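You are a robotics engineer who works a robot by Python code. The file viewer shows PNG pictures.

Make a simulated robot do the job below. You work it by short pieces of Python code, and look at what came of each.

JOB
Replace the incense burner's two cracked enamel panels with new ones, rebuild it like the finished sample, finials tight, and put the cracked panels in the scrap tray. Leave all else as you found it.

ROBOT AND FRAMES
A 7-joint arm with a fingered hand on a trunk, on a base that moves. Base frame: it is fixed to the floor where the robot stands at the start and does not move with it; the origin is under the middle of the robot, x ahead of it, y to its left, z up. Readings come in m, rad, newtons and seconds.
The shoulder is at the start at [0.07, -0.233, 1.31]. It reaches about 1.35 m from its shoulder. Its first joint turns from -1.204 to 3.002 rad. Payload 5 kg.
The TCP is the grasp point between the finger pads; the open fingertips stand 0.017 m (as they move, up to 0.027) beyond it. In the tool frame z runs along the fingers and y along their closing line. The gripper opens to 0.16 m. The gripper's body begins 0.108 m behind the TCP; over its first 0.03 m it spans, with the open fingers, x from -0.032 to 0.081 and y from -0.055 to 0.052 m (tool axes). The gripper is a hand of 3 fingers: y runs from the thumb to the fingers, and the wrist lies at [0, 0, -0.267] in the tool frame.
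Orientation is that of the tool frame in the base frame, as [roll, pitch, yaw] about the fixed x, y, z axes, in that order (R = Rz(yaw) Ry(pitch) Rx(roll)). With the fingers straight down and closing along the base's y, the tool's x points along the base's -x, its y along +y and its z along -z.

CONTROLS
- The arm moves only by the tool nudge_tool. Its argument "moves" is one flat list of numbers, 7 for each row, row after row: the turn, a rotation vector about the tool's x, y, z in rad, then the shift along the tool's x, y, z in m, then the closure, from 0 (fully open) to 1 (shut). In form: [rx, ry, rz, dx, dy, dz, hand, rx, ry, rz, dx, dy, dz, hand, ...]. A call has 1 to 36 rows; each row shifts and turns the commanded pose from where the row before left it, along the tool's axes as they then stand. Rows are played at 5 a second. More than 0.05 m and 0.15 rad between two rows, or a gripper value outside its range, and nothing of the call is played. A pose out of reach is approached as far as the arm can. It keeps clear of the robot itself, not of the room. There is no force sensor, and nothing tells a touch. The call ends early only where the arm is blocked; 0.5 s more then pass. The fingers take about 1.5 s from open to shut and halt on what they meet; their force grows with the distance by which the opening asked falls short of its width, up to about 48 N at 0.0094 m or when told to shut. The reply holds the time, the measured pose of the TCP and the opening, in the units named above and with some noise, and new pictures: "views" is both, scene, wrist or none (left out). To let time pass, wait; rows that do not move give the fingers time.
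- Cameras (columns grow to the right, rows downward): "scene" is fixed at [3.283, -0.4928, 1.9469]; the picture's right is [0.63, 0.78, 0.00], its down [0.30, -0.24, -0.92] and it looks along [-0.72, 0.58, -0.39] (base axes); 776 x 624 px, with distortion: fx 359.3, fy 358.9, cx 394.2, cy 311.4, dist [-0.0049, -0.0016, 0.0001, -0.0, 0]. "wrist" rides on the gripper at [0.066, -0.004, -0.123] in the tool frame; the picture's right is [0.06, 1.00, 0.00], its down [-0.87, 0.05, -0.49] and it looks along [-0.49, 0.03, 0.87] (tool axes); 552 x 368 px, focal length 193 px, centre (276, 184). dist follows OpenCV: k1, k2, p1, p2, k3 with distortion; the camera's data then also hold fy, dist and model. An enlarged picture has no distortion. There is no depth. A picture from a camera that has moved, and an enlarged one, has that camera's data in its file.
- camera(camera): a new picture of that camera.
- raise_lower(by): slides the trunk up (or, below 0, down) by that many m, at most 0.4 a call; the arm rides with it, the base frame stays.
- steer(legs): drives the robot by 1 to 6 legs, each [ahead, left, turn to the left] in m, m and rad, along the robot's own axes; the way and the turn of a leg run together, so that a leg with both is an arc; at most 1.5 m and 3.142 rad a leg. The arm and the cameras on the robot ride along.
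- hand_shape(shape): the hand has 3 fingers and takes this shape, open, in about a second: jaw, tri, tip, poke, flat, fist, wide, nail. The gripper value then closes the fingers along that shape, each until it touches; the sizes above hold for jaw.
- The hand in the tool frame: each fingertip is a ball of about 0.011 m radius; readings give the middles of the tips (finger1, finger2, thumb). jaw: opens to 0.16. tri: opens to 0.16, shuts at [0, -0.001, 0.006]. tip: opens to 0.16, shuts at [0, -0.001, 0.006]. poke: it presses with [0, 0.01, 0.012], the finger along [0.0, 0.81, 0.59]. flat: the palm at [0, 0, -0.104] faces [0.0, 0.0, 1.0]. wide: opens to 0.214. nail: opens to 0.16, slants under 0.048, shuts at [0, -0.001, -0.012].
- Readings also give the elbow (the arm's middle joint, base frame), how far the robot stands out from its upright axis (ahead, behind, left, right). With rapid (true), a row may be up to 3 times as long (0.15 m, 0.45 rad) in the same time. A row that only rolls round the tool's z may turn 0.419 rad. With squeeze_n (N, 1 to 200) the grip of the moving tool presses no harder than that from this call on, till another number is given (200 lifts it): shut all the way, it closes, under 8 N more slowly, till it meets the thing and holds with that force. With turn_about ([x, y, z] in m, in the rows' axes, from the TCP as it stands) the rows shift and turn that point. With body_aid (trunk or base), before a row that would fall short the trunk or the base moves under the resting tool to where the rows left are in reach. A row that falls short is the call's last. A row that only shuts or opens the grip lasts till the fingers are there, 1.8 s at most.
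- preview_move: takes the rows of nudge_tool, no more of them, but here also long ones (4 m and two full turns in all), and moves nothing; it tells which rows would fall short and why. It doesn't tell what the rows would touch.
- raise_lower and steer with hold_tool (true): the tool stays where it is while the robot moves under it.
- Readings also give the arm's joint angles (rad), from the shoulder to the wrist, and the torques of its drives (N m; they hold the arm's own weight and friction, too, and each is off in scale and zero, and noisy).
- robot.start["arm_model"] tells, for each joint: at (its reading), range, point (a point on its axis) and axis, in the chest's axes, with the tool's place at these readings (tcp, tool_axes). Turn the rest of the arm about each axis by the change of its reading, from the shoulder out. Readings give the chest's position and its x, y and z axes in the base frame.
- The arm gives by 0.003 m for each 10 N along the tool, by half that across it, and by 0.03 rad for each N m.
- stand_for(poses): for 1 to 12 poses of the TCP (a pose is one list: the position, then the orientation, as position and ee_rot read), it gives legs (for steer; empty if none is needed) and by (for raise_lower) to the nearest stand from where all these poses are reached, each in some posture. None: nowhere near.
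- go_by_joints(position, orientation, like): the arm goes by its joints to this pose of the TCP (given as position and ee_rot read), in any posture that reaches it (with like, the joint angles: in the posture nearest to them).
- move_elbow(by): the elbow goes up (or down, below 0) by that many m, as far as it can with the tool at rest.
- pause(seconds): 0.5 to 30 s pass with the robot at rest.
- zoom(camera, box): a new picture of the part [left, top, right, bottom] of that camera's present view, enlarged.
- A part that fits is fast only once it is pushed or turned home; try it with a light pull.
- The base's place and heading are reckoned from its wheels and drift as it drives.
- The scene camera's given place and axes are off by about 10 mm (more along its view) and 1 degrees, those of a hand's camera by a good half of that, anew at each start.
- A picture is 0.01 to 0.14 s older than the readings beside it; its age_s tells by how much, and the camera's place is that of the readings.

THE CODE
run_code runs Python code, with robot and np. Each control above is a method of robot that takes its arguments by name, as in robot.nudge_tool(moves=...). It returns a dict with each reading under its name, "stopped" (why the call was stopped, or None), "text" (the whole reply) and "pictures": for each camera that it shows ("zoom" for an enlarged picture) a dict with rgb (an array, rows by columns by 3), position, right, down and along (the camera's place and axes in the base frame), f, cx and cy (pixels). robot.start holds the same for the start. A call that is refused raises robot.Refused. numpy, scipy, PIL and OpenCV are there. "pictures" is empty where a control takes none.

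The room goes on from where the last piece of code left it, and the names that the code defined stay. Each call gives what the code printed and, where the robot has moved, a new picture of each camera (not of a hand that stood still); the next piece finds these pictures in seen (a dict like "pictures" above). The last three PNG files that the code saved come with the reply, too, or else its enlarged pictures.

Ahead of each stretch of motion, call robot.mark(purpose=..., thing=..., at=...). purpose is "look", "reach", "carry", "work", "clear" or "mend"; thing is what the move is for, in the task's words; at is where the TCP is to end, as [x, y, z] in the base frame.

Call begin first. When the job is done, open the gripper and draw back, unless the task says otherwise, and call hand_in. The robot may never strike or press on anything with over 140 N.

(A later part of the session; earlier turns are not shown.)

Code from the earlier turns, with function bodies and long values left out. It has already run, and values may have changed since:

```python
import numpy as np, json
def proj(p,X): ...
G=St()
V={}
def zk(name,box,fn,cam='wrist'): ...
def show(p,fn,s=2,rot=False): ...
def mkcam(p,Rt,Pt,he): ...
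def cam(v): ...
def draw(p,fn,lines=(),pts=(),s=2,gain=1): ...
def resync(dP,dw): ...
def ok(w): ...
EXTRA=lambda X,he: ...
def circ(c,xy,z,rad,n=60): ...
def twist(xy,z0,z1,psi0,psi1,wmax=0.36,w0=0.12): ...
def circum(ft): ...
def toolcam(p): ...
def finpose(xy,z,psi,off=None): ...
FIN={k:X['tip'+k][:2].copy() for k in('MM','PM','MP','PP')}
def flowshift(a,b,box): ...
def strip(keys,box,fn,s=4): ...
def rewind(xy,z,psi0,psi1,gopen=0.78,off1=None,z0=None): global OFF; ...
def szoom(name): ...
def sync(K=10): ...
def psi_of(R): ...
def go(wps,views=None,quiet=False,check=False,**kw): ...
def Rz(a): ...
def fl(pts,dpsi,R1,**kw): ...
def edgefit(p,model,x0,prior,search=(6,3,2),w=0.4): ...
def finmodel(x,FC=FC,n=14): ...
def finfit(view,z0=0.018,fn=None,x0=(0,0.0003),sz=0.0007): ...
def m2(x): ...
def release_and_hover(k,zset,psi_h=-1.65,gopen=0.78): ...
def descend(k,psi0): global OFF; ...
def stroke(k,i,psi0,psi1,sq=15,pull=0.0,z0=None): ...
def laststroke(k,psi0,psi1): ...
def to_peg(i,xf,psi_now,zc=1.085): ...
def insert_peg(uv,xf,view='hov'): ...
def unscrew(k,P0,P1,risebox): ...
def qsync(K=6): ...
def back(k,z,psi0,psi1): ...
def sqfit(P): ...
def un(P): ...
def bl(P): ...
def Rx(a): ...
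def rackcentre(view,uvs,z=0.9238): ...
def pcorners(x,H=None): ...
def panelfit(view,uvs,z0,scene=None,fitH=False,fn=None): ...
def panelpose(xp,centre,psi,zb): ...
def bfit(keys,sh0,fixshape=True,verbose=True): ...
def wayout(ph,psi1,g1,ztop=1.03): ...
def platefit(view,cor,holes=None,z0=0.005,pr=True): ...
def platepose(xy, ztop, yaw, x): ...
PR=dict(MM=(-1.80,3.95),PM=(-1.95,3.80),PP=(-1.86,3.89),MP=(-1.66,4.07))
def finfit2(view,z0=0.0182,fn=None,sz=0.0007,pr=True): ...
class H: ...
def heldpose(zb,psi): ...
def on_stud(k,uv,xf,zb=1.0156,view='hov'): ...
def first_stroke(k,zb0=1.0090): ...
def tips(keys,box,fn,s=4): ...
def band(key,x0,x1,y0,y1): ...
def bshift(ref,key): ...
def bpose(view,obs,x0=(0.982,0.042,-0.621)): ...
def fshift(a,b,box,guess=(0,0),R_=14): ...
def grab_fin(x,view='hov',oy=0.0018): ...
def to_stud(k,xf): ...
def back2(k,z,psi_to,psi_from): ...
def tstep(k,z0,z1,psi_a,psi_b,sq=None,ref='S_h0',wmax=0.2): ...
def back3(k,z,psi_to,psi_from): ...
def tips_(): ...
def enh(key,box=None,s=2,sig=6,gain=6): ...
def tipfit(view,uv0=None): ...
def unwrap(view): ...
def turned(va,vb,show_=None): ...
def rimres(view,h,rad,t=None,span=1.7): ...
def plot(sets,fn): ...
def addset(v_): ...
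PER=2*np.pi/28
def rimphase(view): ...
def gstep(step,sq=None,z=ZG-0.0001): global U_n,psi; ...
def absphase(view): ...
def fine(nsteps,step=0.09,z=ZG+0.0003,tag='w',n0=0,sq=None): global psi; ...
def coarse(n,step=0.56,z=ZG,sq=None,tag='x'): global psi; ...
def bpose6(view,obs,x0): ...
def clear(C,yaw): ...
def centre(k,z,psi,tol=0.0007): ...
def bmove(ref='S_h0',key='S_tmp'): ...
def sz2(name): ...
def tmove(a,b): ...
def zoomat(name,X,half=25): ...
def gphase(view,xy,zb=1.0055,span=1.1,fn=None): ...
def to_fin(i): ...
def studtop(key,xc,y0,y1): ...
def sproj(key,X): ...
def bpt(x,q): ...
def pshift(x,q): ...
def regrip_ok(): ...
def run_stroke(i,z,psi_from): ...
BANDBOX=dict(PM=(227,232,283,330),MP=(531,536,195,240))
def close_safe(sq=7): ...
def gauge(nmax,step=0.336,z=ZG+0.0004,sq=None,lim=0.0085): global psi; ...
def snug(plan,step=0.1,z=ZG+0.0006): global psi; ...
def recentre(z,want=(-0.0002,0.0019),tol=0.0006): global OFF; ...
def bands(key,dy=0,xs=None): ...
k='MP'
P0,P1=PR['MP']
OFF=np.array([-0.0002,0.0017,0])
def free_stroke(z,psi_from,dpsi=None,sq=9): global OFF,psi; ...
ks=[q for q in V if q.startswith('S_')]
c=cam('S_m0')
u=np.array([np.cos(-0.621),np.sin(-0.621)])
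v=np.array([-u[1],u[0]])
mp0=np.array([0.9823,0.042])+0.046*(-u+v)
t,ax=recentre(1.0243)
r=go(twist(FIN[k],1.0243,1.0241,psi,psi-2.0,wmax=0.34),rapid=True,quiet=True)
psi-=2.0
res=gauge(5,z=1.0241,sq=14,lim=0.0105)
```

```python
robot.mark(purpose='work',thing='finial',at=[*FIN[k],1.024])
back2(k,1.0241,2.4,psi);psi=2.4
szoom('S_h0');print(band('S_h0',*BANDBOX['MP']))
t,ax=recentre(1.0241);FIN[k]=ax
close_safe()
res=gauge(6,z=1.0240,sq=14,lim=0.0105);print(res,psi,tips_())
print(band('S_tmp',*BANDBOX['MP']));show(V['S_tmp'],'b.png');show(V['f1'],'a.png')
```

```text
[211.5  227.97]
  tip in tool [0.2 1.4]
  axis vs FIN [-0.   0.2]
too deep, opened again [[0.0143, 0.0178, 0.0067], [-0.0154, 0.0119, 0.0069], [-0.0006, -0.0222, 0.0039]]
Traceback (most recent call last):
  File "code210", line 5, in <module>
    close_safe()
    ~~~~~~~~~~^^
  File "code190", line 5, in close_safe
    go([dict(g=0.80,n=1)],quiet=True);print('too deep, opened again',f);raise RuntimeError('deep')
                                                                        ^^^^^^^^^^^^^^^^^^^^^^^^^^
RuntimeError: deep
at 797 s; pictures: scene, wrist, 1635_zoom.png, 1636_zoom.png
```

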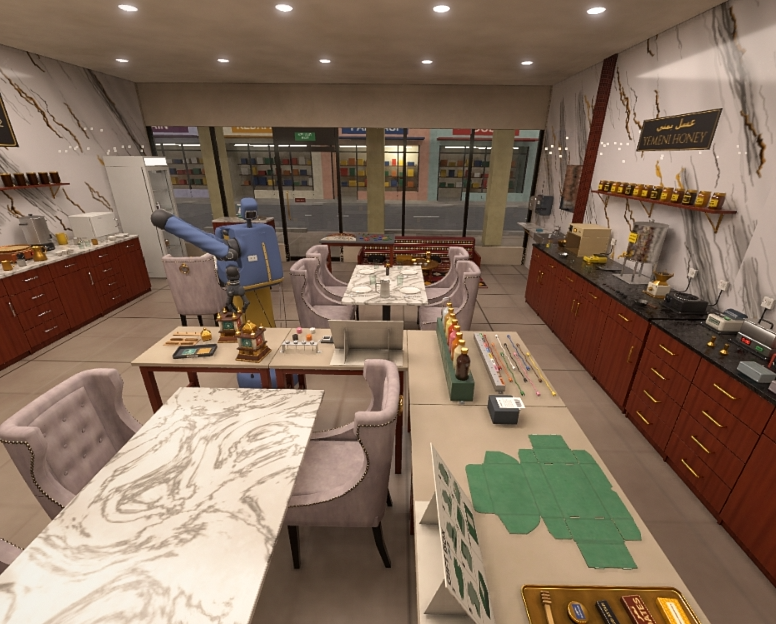

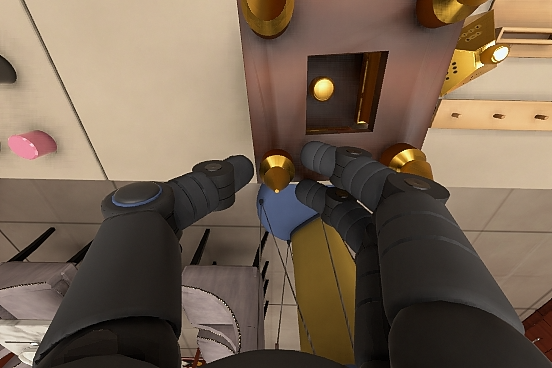

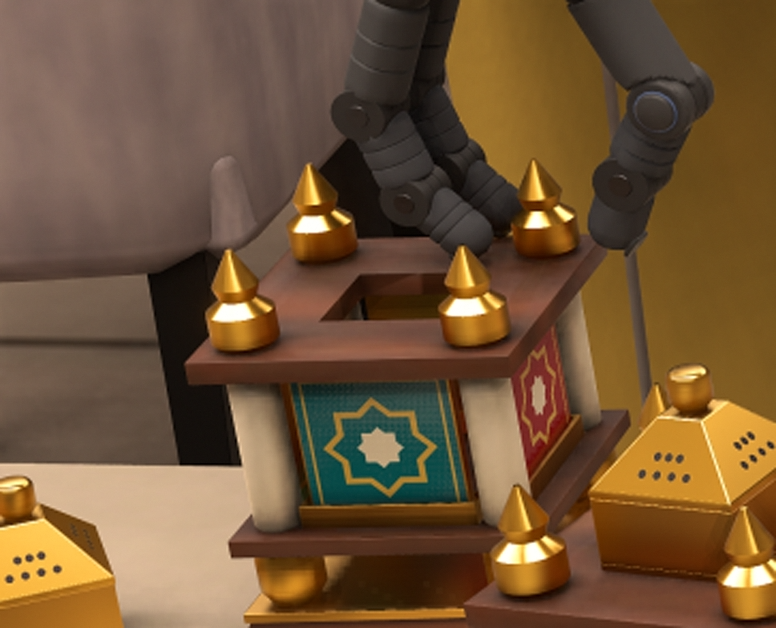

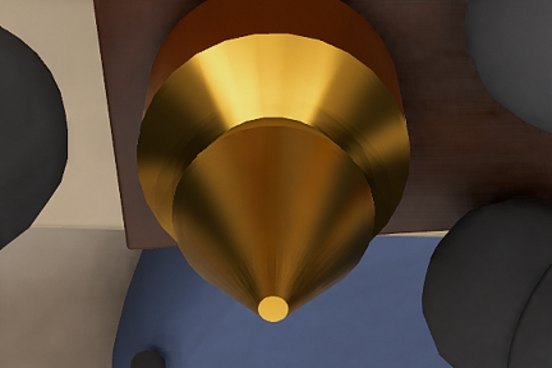

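```python
robot.mark(purpose='mend',thing='finial',at=[*FIN[k],1.024])
t,ax=recentre(1.0241,want=(-0.0003,0.0020),tol=0.0003);FIN[k]=ax
close_safe()
robot.mark(purpose='work',thing='finial',at=[*FIN[k],1.024])
res=gauge(6,z=1.0240,sq=14,lim=0.0105);print(res,psi,tips_())
print(band('S_tmp',*BANDBOX['MP']));show(V['S_tmp'],'b.png');show(V['f1'],'a.png')
```

```text
tip in tool [1.9 0.8]
  tip in tool [0.3 1.4]
  axis vs FIN [ 2.7 -0.5]
closed [[14.2, 14.2, 5.6], [-14.5, 15.9, 6.6], [-0.4, -21.5, 4.4]]
deep [[15.3, 7.7, 4.8], [-15.2, 10.7, 5.8], [-0.1, -17.1, 4.1]]
grip 2.064 [[15.3, 7.7, 4.8], [-15.2, 10.7, 5.8], [-0.1, -17.1, 4.1]]
[212.25 215.99]
at 803 s; pictures: scene, wrist, b.png, a.png
```

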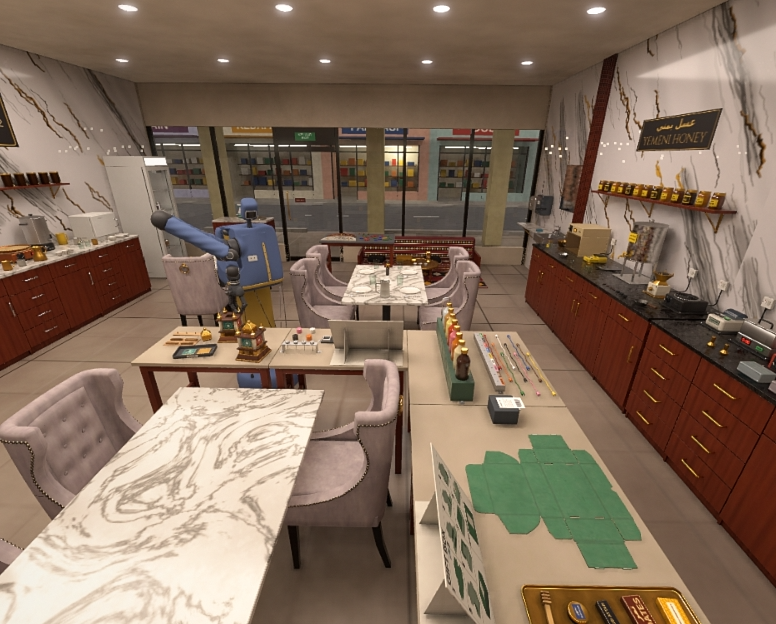

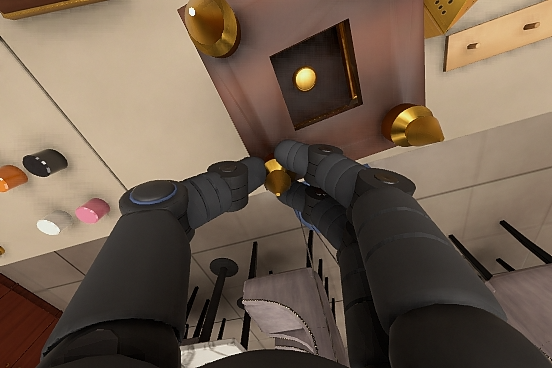

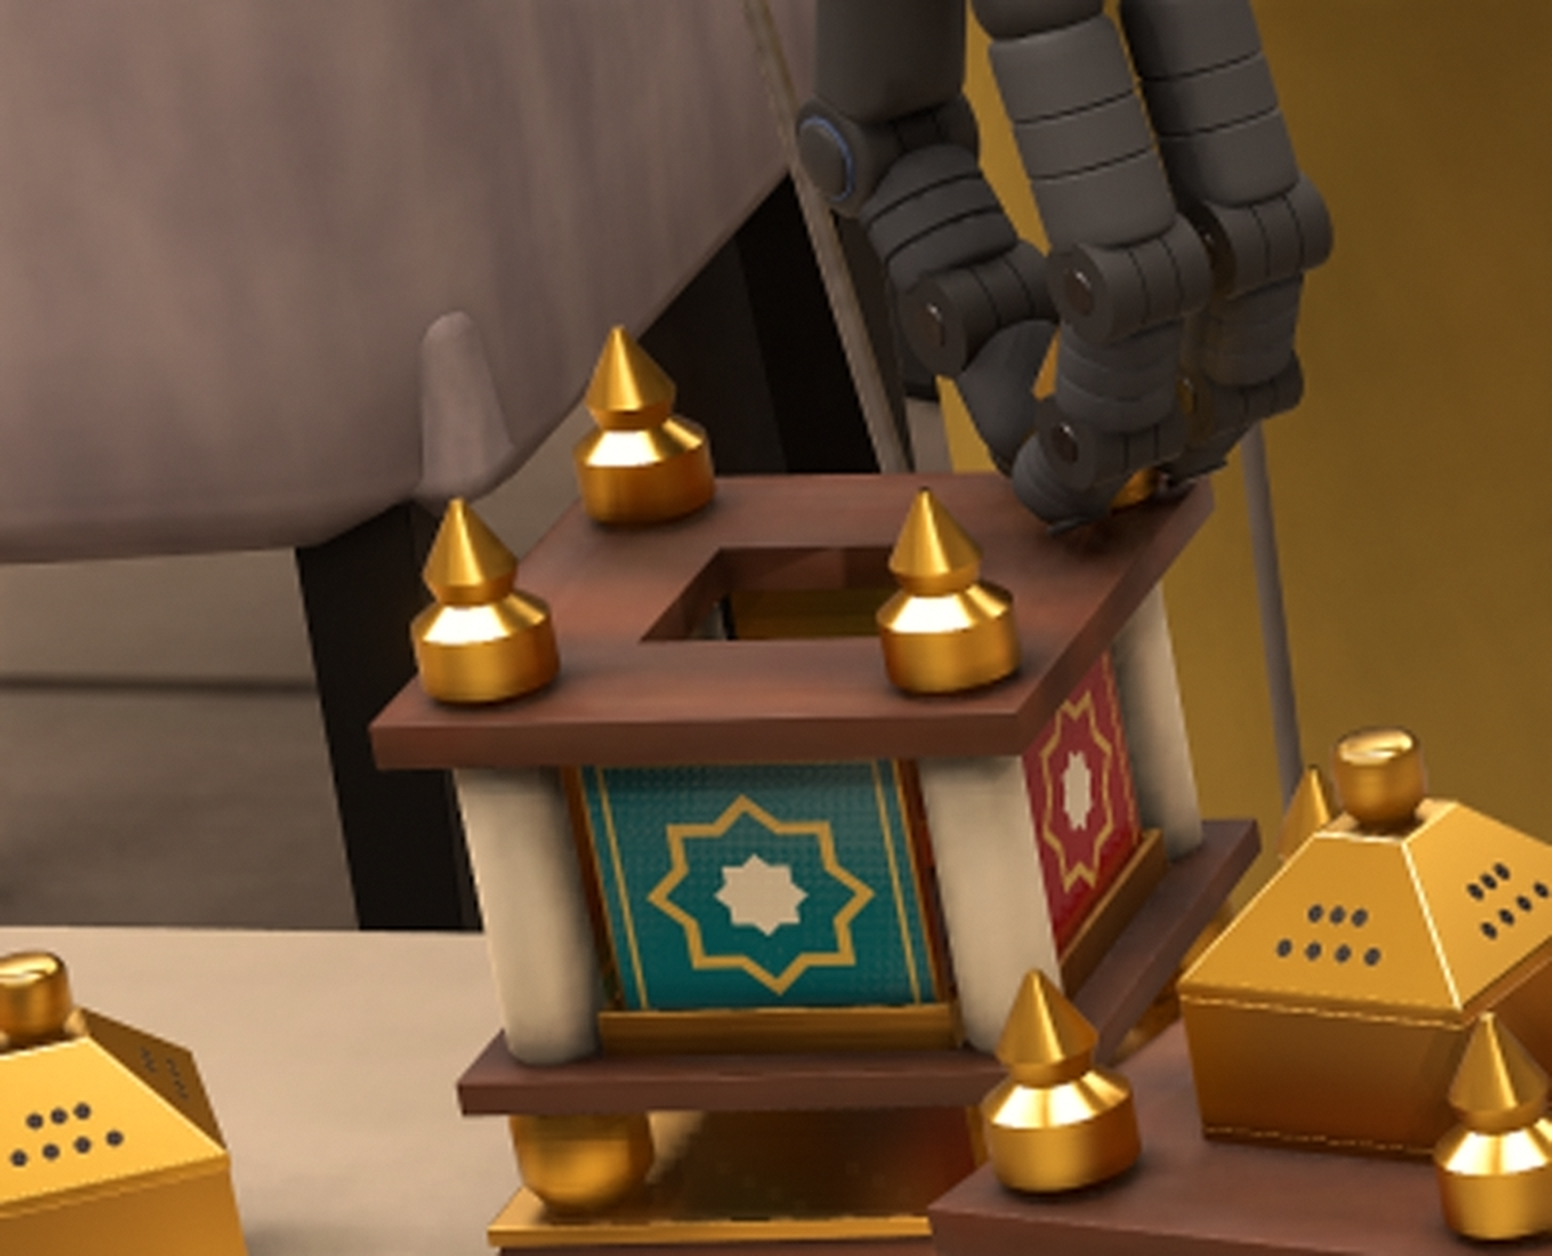

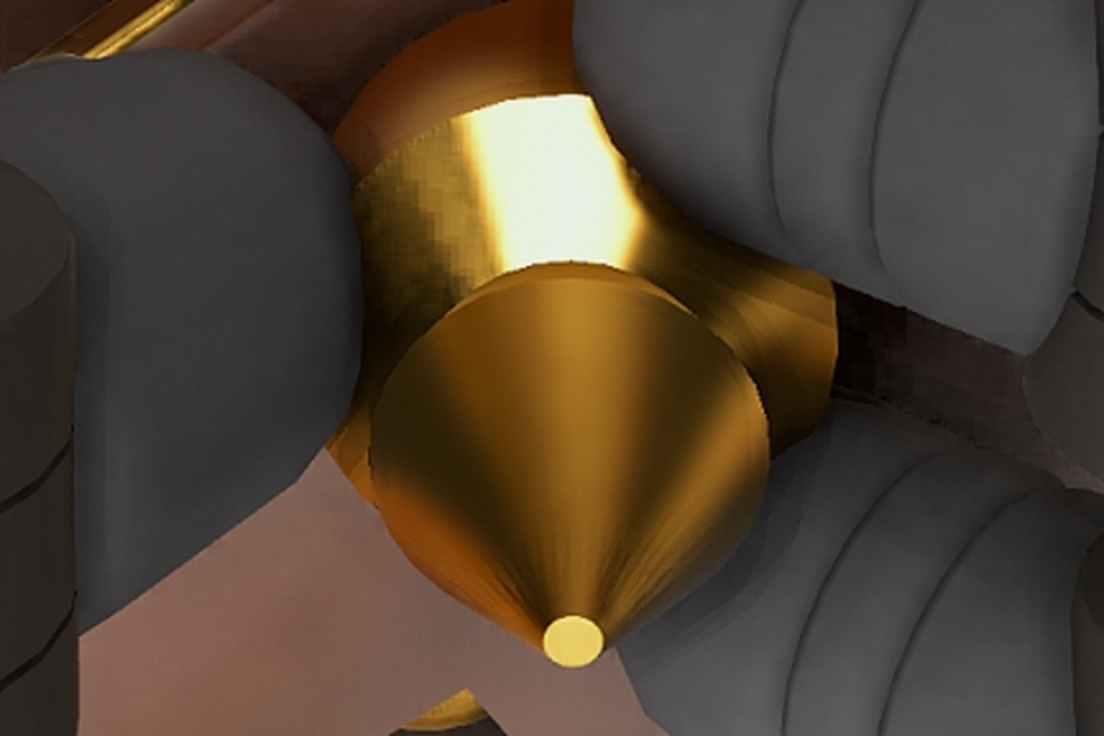

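```python
szoom('S_tmp');print(bmove(),band('S_tmp',*BANDBOX['MP']));show(V['S_tmp'],'b.png')
zk('tmp',[226,125,336,215],None);show(V['tmp'],'a.png')
zk('c0',[248,153,308,201],None);print(tipfit('c0'))
r=robot.camera(camera='wrist');print(r['fingertips'],r['position'],G.P,r['joint torques'],r['ee_rot'],FIN[k],OFF)
```

```text
(np.float64(3.07631272792608), [(-4.2, 1.2), (-2.68, -0.45), (2.14, 2.21)]) [213.42 230.3 ]
[-0.0006  0.0018 -0.0241]
Traceback (most recent call last):
  File "code212", line 4, in <module>
    r=robot.camera(camera='wrist');print(r['fingertips'],r['position'],G.P,r['joint torques'],r['ee_rot'],FIN[k],OFF)
                                         ~^^^^^^^^^^^^^^
KeyError: 'fingertips'
at 803 s; pictures: b.png, a.png
```

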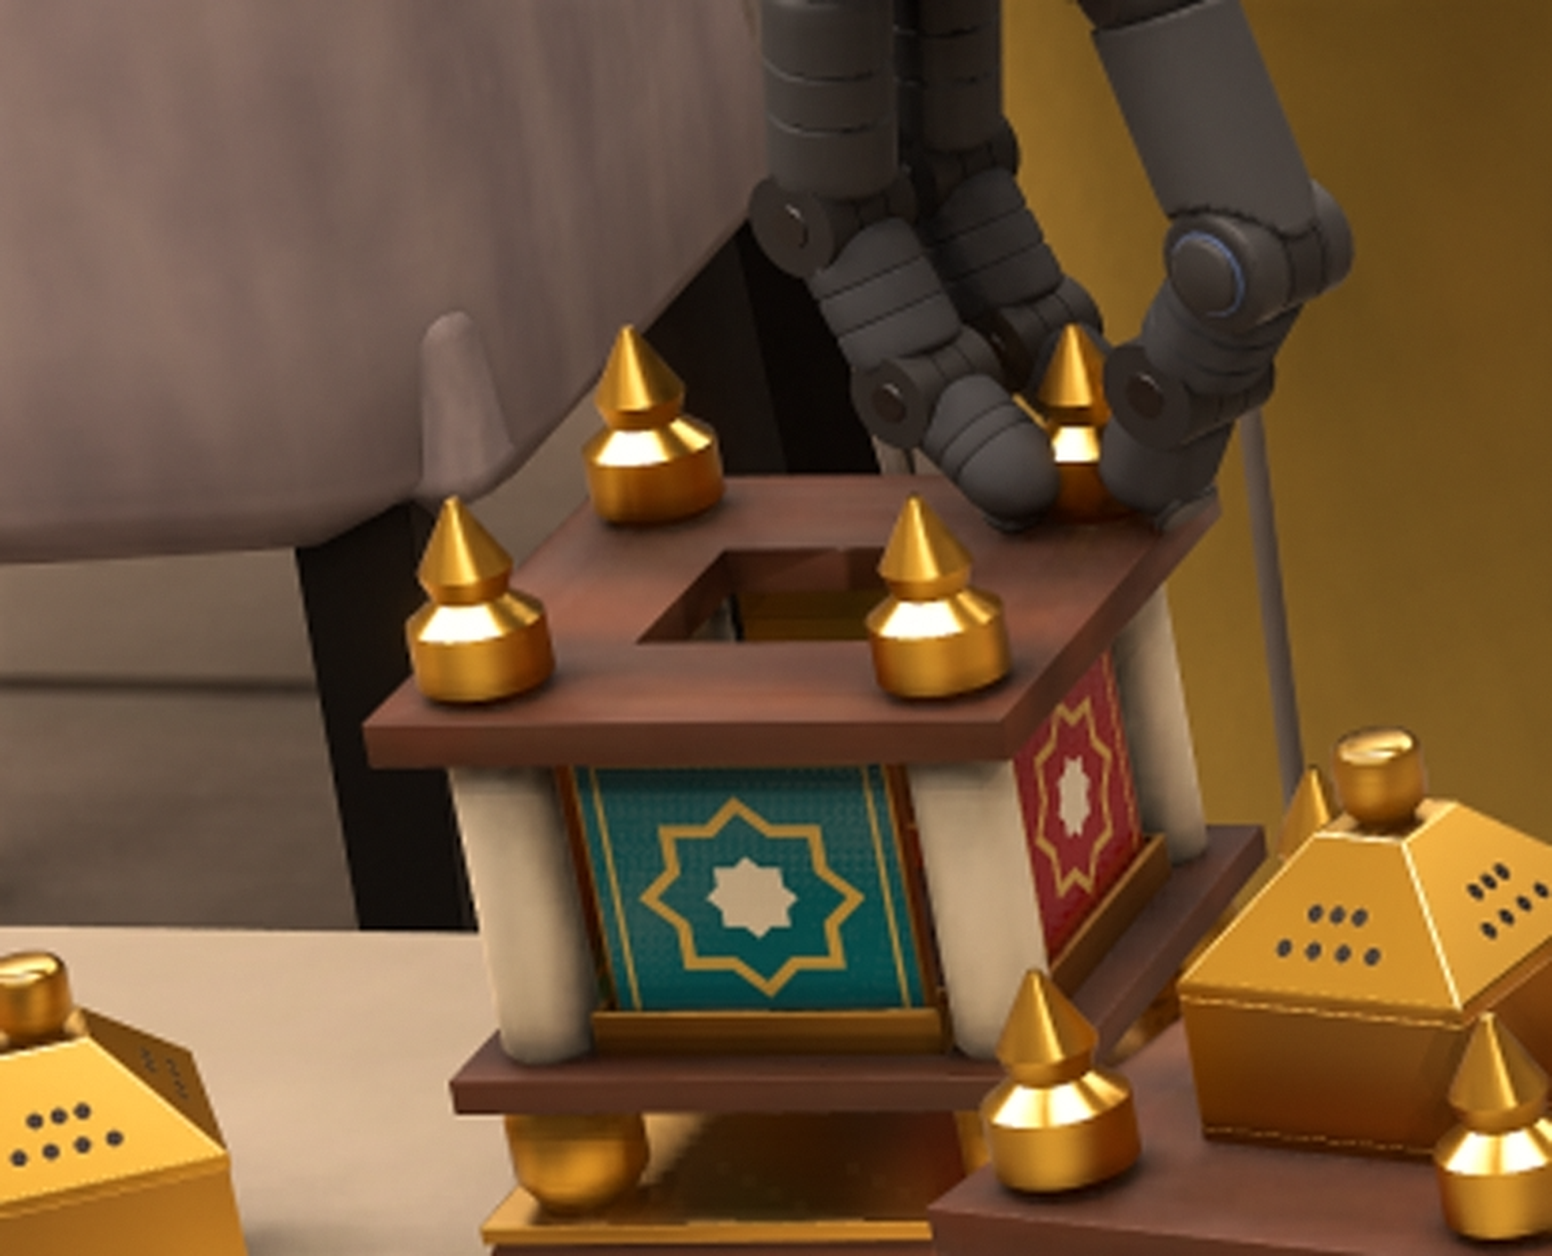

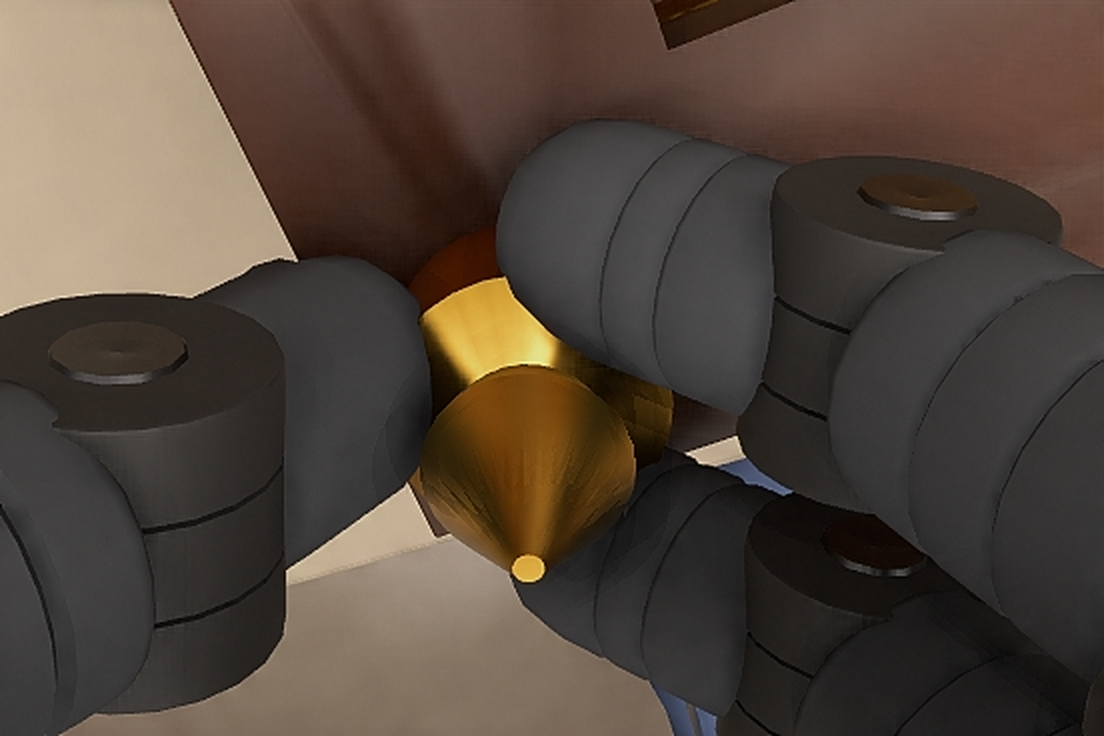

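```python
import linecache
d=qsync();print('sync',d,G.P,G.last['position'])
zk('c0',[248,153,308,201],None);t=tipfit('c0');OFF=np.array([t[0],t[1],0]);FIN[k]=(G.P+G.R@OFF)[:2];print(FIN[k],OFF)
szoom('S_h0')
def snug2(n,sq,step=0.11,z=1.0243):
    global psi
    zk('f0',[248,153,308,201],None)
    try: a0=absphase('f0')[0]
    except Exception: a0=None
    stuck=0
    for i in range(n):
        if psi-step<PR[k][0]: return 'range'
        p,R=finpose(FIN[k],z,psi-step);psi-=step;r=go([dict(p=p,R=R,n=1)],quiet=True,squeeze_n=sq);f=r['fingertips']
        zk('f1',[248,153,308,201],None);szoom('S_tmp');m,b=bmove()
        try:
            a,rp=absphase('f1');d=np.nan if a0 is None else (a-a0+0.17)%PER-0.17;a0=a
        except Exception: d=np.nan;a0=None;rp=[0,0]
        print('psi %.2f finial %+.3f'%(psi,d),rp[1:],'fingers',[round(q[1]*1000,1) for q in f],'tq',r['joint torques'][6],'burner %.2f'%m)
        if m>1.2: return 'burner'
        if min(f[0][1],f[1][1])<0.004: return 'deep'
        stuck=stuck+1 if d>-0.03 else 0
        if stuck>=2: return 'stuck'
    return 'more'
robot.mark(purpose='work',thing='finial',at=[*FIN[k],1.0243])
print(snug2(8,7),psi);show(V['S_tmp'],'b.png');show(V['f1'],'a.png')
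```

```text
sync [-0.1  0.1 -0. ] [0.9784 0.1095 1.024 ] [0.9801, 0.1098, 1.0232]
[0.9765 0.1092] [-0.0006  0.0018  0.    ]
psi 1.95 finial +nan [0] fingers [4.5, 17.8, -17.1] tq -0.63 burner 10.88
burner 1.954
at 805 s; pictures: scene, wrist, b.png, a.png
```

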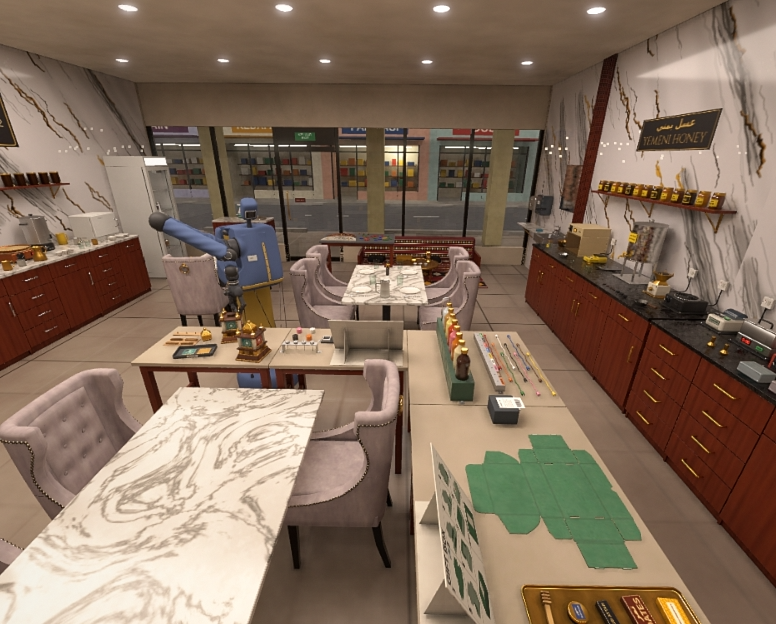

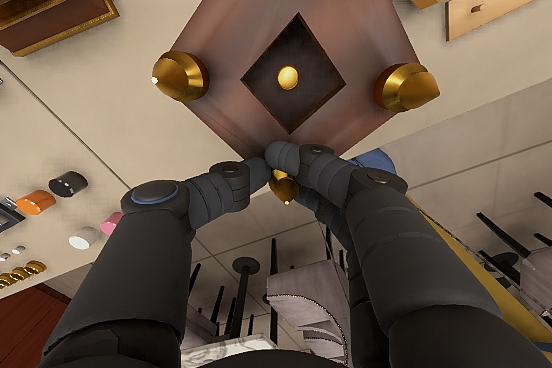

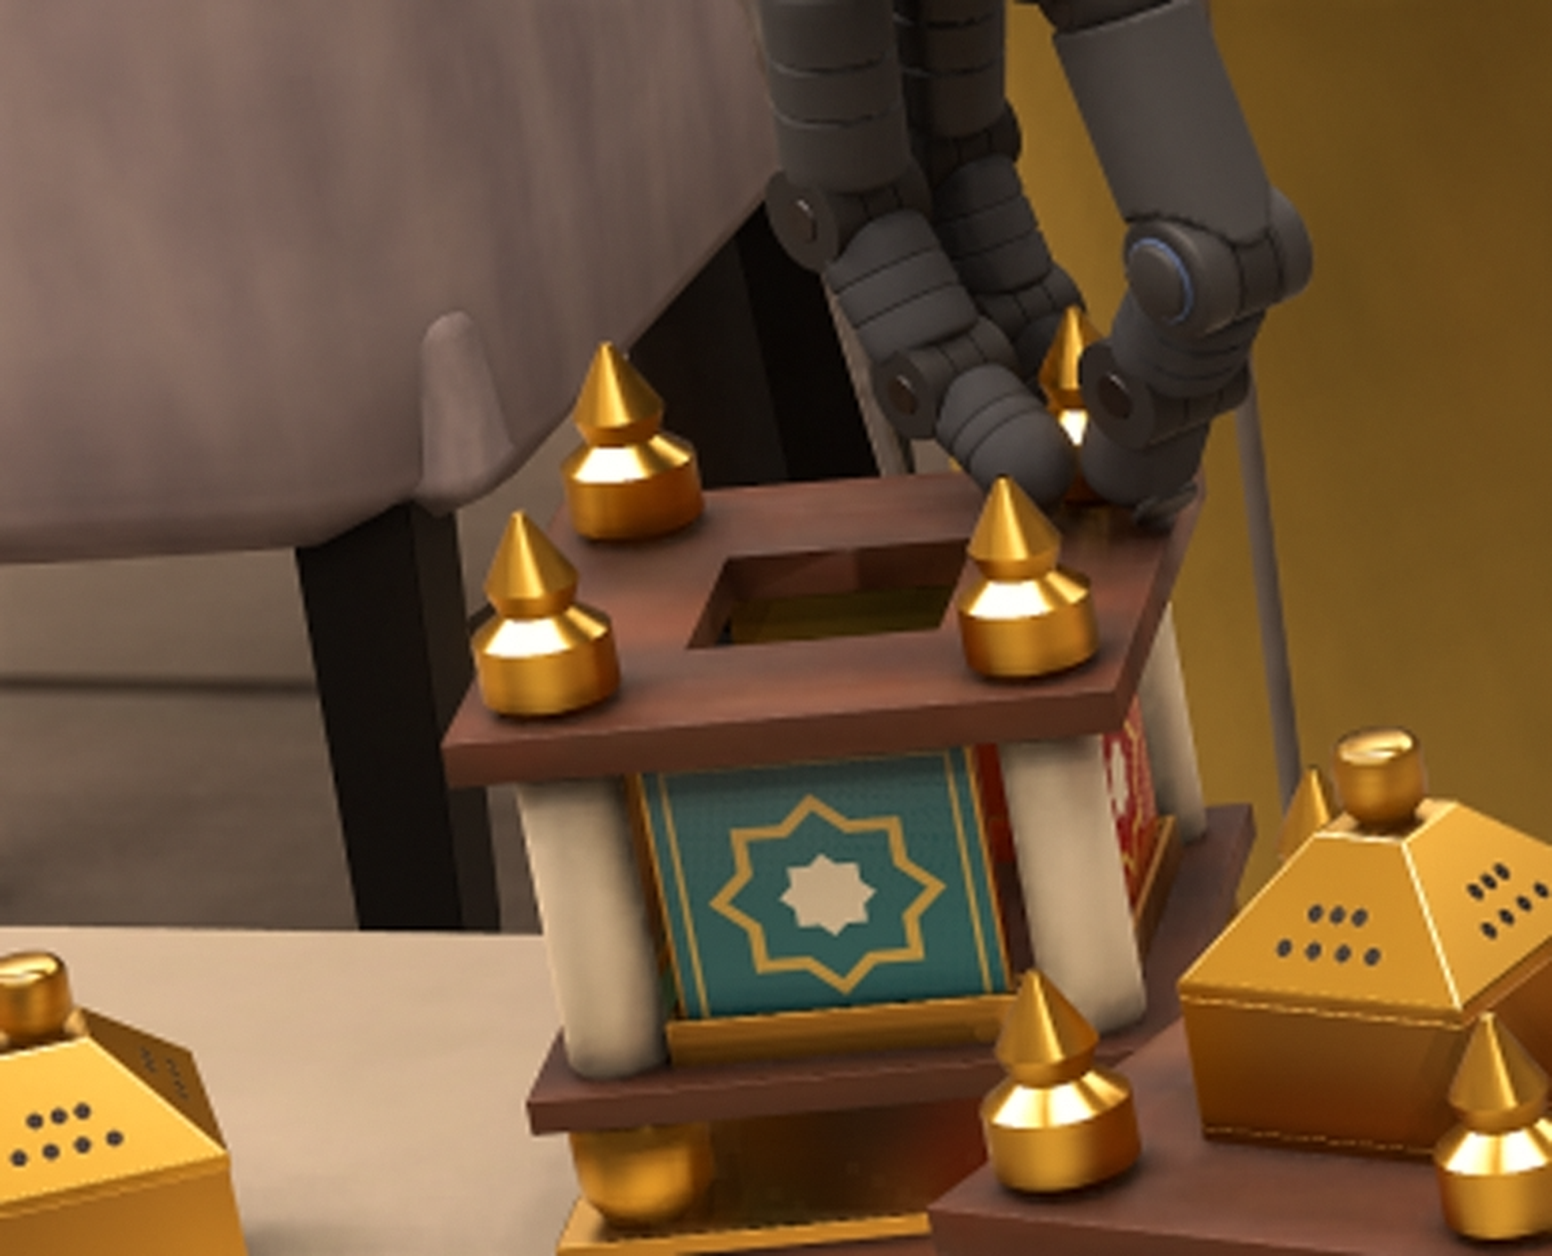

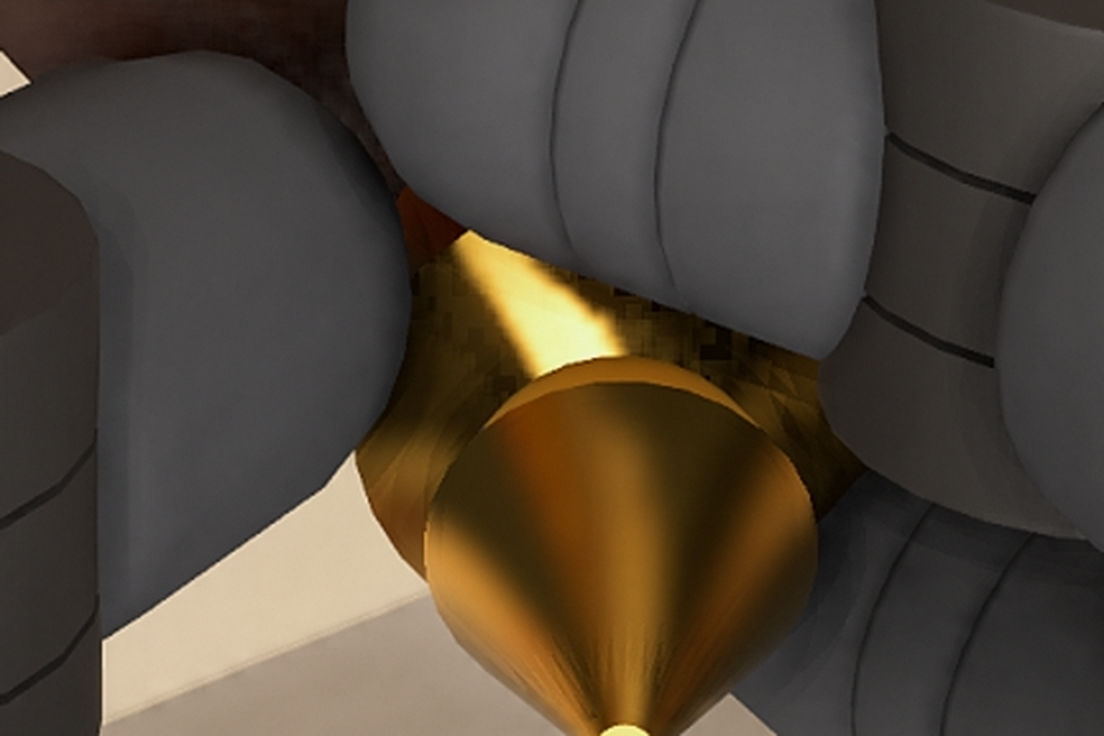

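```python
print(tips_(),G.last['position'],G.P,G.last['ee_rot'],G.last['joint torques'])
zk('tmp',[226,130,346,230],None);show(V['tmp'],'a.png')
szoom('S_s1');print(bmove('S_tmp','S_s1'))
zk('Rk6',[126,0,456,220],None);show(V['Rk6'],'b.png')
print(V['tmp']['RT'])
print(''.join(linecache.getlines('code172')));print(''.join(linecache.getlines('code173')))
```

```text
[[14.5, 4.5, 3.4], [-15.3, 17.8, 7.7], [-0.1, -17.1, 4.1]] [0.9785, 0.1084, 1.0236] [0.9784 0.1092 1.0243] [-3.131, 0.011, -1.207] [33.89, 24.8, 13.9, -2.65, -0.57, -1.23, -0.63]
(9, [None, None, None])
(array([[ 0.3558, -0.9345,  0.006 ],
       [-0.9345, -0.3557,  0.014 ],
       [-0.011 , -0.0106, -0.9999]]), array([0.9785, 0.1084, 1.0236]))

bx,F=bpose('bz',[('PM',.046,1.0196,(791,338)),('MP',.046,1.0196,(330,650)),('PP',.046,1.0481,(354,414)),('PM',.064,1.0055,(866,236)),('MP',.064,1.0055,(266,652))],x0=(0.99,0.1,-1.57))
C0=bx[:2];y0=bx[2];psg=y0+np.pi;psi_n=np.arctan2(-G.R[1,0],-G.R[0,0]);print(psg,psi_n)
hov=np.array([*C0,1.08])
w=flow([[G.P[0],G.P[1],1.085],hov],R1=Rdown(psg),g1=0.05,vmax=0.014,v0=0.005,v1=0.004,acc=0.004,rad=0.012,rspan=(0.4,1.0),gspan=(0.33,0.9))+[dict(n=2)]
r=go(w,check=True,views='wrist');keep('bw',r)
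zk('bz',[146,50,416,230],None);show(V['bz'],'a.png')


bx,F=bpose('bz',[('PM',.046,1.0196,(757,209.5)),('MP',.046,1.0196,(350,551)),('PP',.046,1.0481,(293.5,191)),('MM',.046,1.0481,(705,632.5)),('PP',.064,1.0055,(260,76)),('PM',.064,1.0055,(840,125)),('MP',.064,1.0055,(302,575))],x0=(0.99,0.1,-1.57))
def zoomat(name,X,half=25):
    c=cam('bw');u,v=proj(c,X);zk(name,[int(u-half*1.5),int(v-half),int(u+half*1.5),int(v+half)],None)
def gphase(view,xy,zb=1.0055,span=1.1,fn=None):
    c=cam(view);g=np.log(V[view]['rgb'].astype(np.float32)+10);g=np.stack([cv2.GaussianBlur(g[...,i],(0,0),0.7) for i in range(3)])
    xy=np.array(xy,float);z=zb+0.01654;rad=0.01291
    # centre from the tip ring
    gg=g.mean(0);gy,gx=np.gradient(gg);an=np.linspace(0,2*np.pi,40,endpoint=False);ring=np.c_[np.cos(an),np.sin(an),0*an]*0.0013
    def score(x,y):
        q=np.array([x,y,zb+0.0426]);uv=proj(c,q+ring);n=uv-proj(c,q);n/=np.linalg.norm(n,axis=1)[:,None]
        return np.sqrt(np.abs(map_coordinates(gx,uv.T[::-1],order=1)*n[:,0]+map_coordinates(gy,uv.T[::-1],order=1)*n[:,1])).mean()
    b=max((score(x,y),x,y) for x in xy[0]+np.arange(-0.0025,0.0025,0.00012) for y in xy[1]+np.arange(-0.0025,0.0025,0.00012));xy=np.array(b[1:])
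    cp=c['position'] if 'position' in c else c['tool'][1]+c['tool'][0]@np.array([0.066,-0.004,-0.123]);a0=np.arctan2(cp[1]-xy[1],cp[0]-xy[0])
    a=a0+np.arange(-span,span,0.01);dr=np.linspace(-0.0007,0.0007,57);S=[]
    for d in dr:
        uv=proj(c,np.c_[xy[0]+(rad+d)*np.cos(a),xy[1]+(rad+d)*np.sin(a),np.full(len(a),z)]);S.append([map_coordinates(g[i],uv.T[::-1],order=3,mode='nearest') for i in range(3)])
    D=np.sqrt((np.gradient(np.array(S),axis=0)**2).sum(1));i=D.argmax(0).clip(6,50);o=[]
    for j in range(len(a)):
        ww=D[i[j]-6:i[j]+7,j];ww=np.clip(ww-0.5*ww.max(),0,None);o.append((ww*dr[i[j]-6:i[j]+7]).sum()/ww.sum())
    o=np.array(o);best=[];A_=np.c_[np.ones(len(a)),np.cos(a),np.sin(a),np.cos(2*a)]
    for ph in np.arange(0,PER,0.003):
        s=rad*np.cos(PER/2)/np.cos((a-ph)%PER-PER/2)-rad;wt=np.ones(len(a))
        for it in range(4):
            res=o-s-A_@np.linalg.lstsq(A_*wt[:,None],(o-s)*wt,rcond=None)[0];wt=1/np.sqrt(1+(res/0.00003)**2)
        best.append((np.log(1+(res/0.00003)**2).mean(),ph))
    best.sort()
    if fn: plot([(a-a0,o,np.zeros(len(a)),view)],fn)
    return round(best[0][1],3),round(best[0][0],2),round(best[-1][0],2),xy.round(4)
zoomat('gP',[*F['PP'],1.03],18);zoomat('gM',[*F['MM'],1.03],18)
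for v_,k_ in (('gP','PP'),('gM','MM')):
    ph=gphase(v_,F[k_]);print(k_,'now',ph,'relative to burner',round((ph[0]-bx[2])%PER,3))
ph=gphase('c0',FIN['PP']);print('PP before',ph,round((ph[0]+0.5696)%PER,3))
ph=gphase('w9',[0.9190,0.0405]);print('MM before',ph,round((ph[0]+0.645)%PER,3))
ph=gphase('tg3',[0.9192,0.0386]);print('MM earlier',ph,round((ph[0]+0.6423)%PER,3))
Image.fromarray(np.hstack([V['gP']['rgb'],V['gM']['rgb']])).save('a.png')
at 809 s; pictures: a.png, b.png
```

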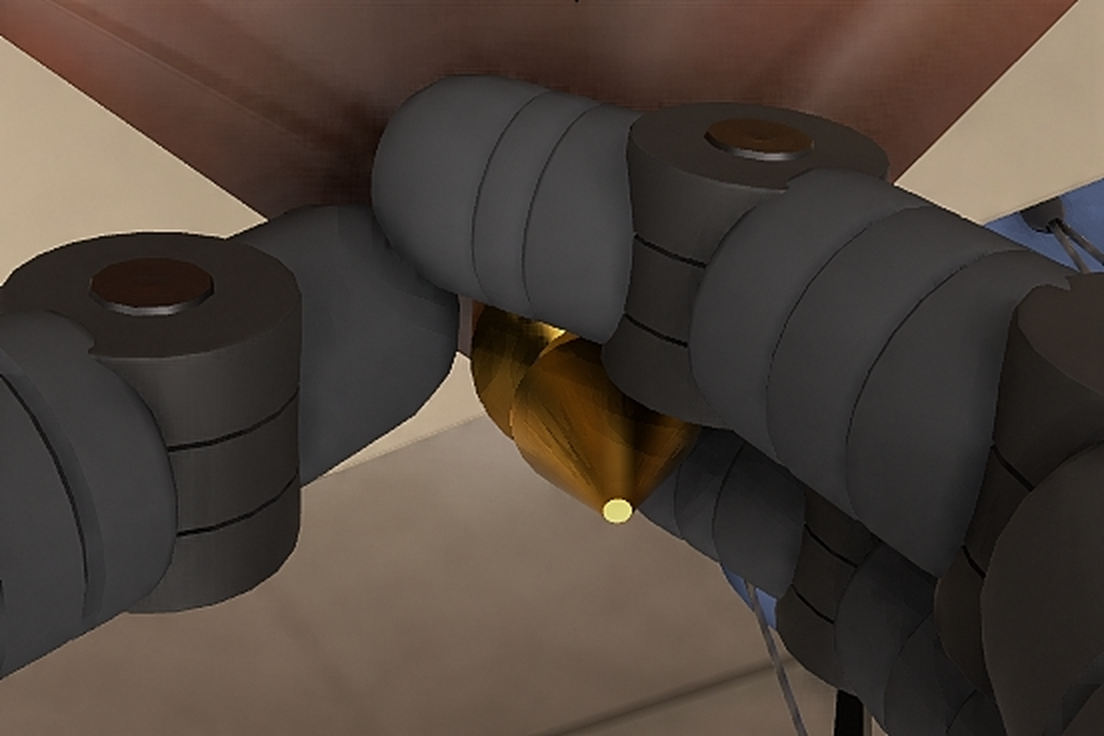

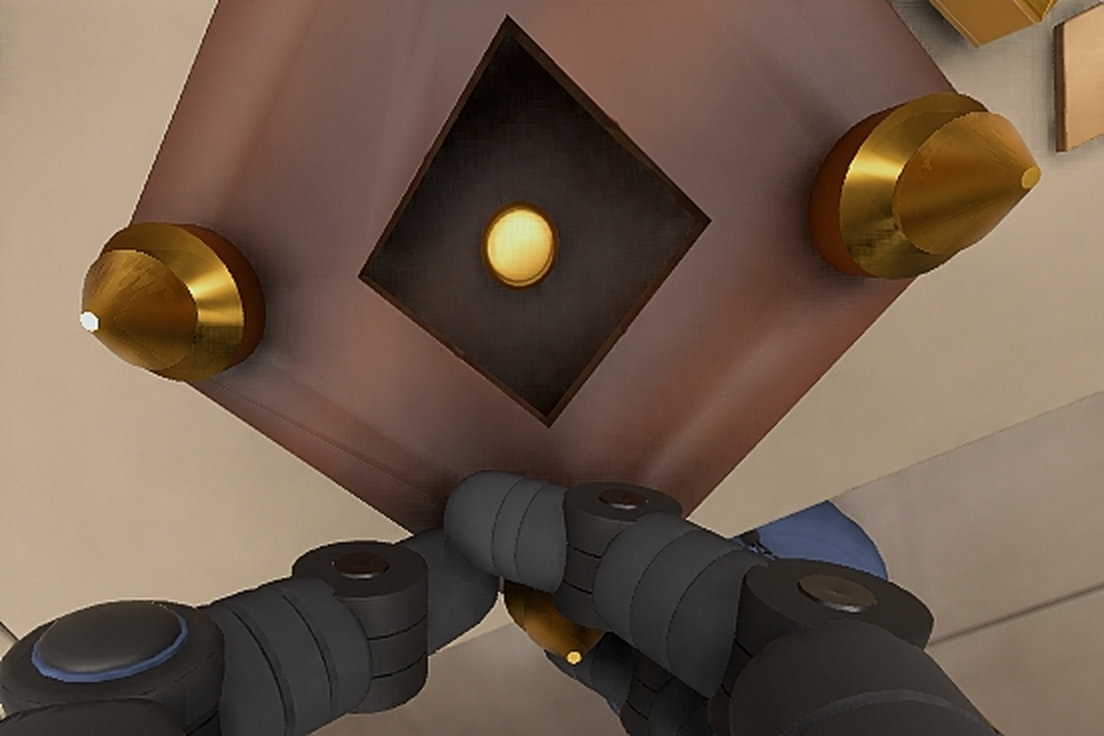

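```python
def sz3(name): V[name]=robot.zoom(camera='scene',box=[205,298,257,340])['pictures']['zoom'];return V[name]
sz3('T0');szoom('S_s2');print(bmove('S_s1','S_s2'));show(V['T0'],'a.png')
zk('Rk7',[126,0,456,220],None);show(V['Rk7'],'b.png')
```

```text
(np.float64(0.04123105625617661), [(-0.02, 0.04), (-0.01, 0.03), (-0.01, -0.04)])
at 810 s; pictures: a.png, b.png
```

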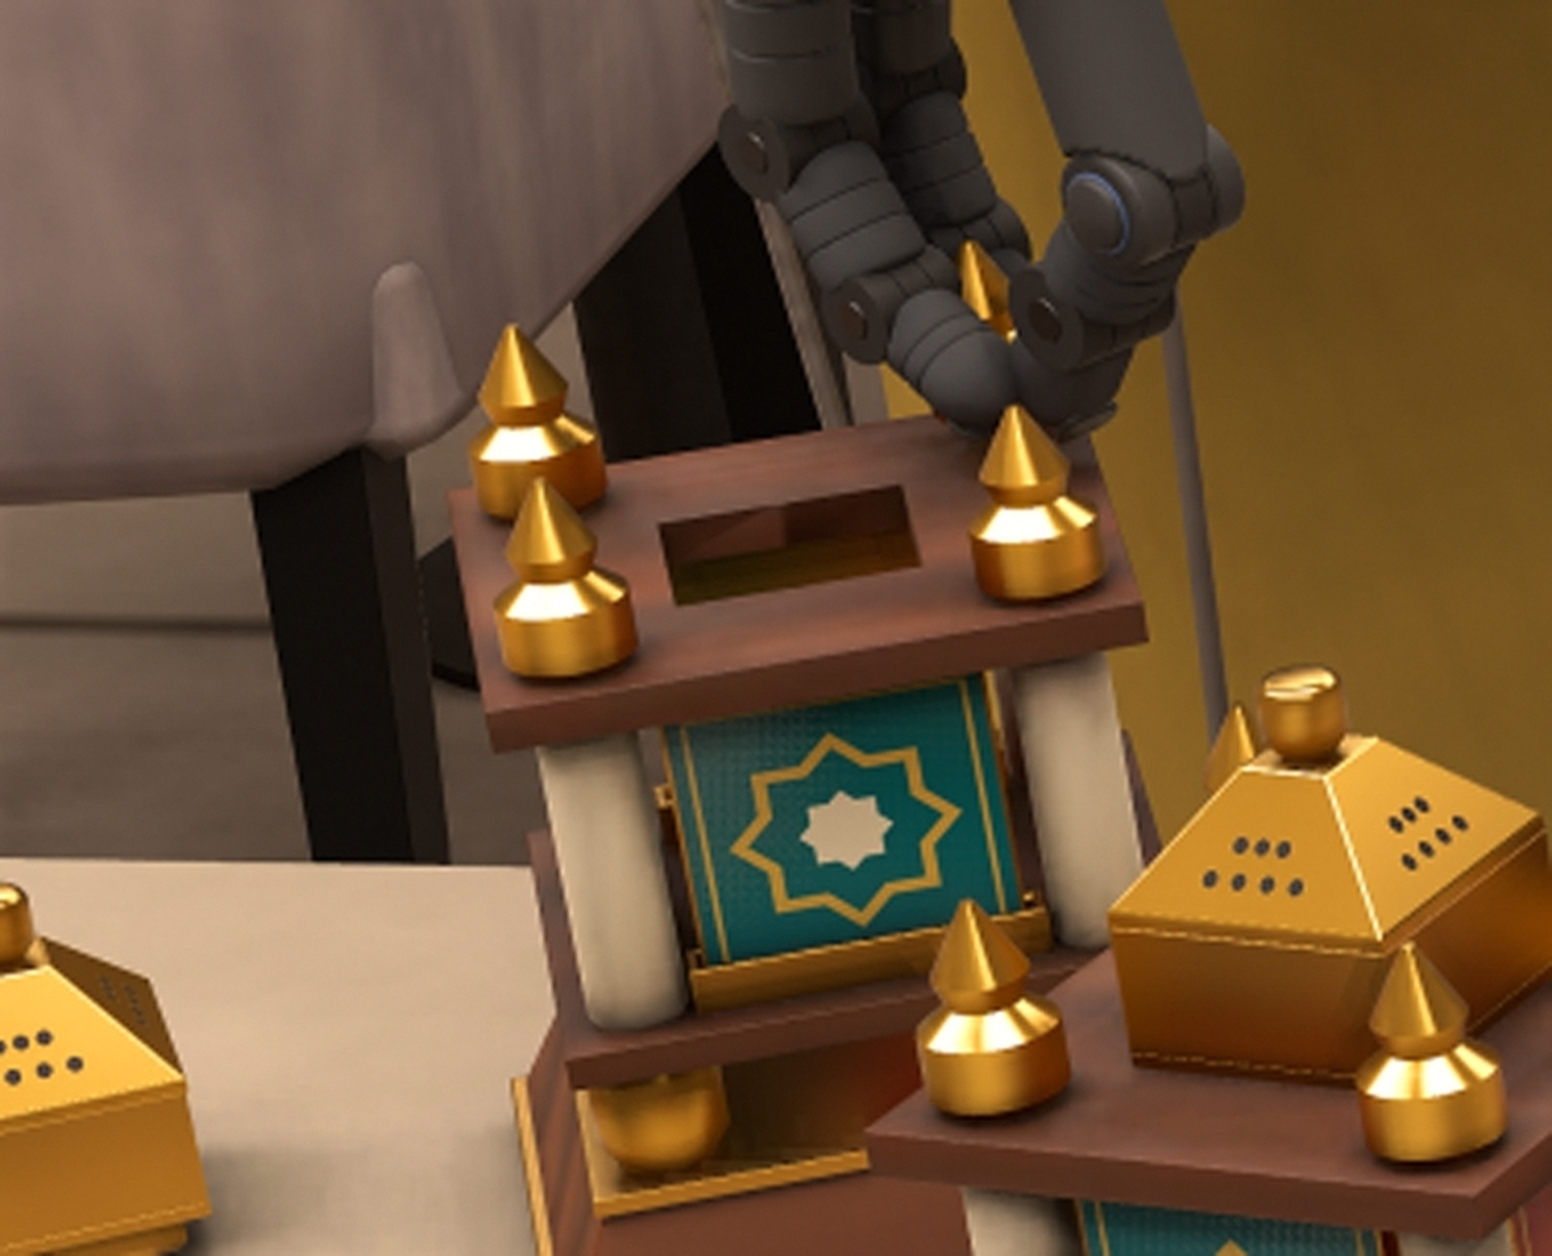

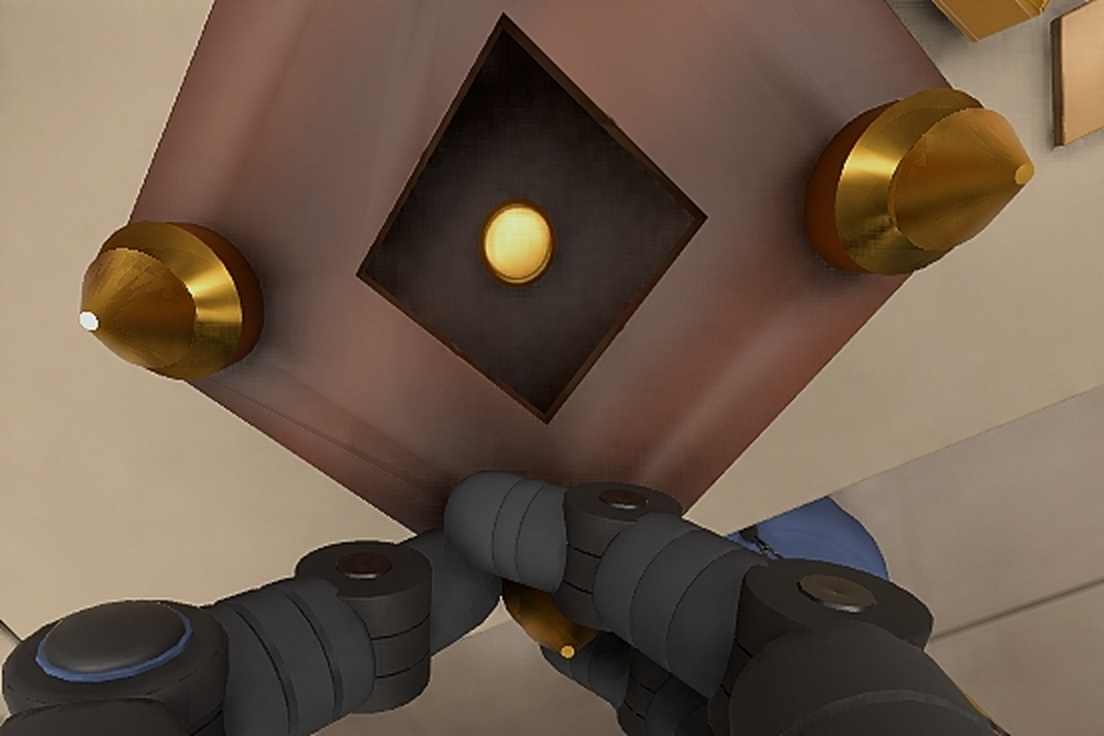

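```python
robot.mark(purpose='mend',thing='finial',at=[0.978,0.109,1.05])
print(qsync(),G.P)
def tmove3(a,b): return [None if (q:=flowshift(V[a],V[b],bb)) is None else (float(q[0]),float(q[1])) for bb in ((360,360,485,470),(290,520,370,600),(480,200,560,305))]
for i in range(4):
    dz=0.005 if i else 0.006
    r=go([dict(p=G.P+[0,0,dz/2],n=1),dict(p=G.P+[0,0,dz],n=1)],quiet=True);sz3('T1')
    m=tmove3('T0','T1');print(r['t'],((np.array(r['position'])-G.P)*1000).round(1),tips_(),r['joint torques'],m)
    if max(np.hypot(*q) if q else 9 for q in m)>4: break
show(V['T1'],'a.png');zk('Rk7',[126,40,456,260],None);show(V['Rk7'],'b.png')
```

```text
[-1.9  1.9  3.2] [0.9765 0.1112 1.0275]
810.9 [-0.5 -0.2 -1.6] [[15.2, -2.4, 1.0], [-15.1, 20.6, 9.8], [-0.7, -10.9, 3.3]] [34.7, 19.59, 12.59, -5.52, -0.24, -0.9, 0.06] [(0.02, 0.04), (0.03, 0.0), (-0.08, -0.0)]
811.8 [0.1 0.5 0.1] [[15.6, -3.1, 0.7], [-14.4, 18.0, 8.4], [-0.7, -10.9, 3.3]] [33.68, 20.24, 12.56, -4.05, -0.14, -0.24, 0.19] [(-0.01, -0.01), (0.02, 0.01), (-0.08, -0.02)]
812.7 [ 0.4 -0.4 -0.8] [[15.6, -3.1, 0.7], [-14.4, 18.0, 8.4], [-0.2, -11.6, 3.4]] [33.13, 18.64, 14.68, -5.49, -0.19, -0.24, 0.04] [(-0.01, 0.0), (0.02, 0.0), (-0.1, 0.02)]
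813.4 [0.2 0.2 0.1] [[14.9, -4.6, 1.6], [-14.4, 18.0, 8.4], [0.5, -11.1, 3.6]] [32.32, 20.9, 13.35, -6.12, -0.24, -0.08, 0.05] [(-0.01, 0.0), (0.02, 0.0), (-0.1, 0.03)]
at 813 s; pictures: scene, wrist, a.png, b.png
```

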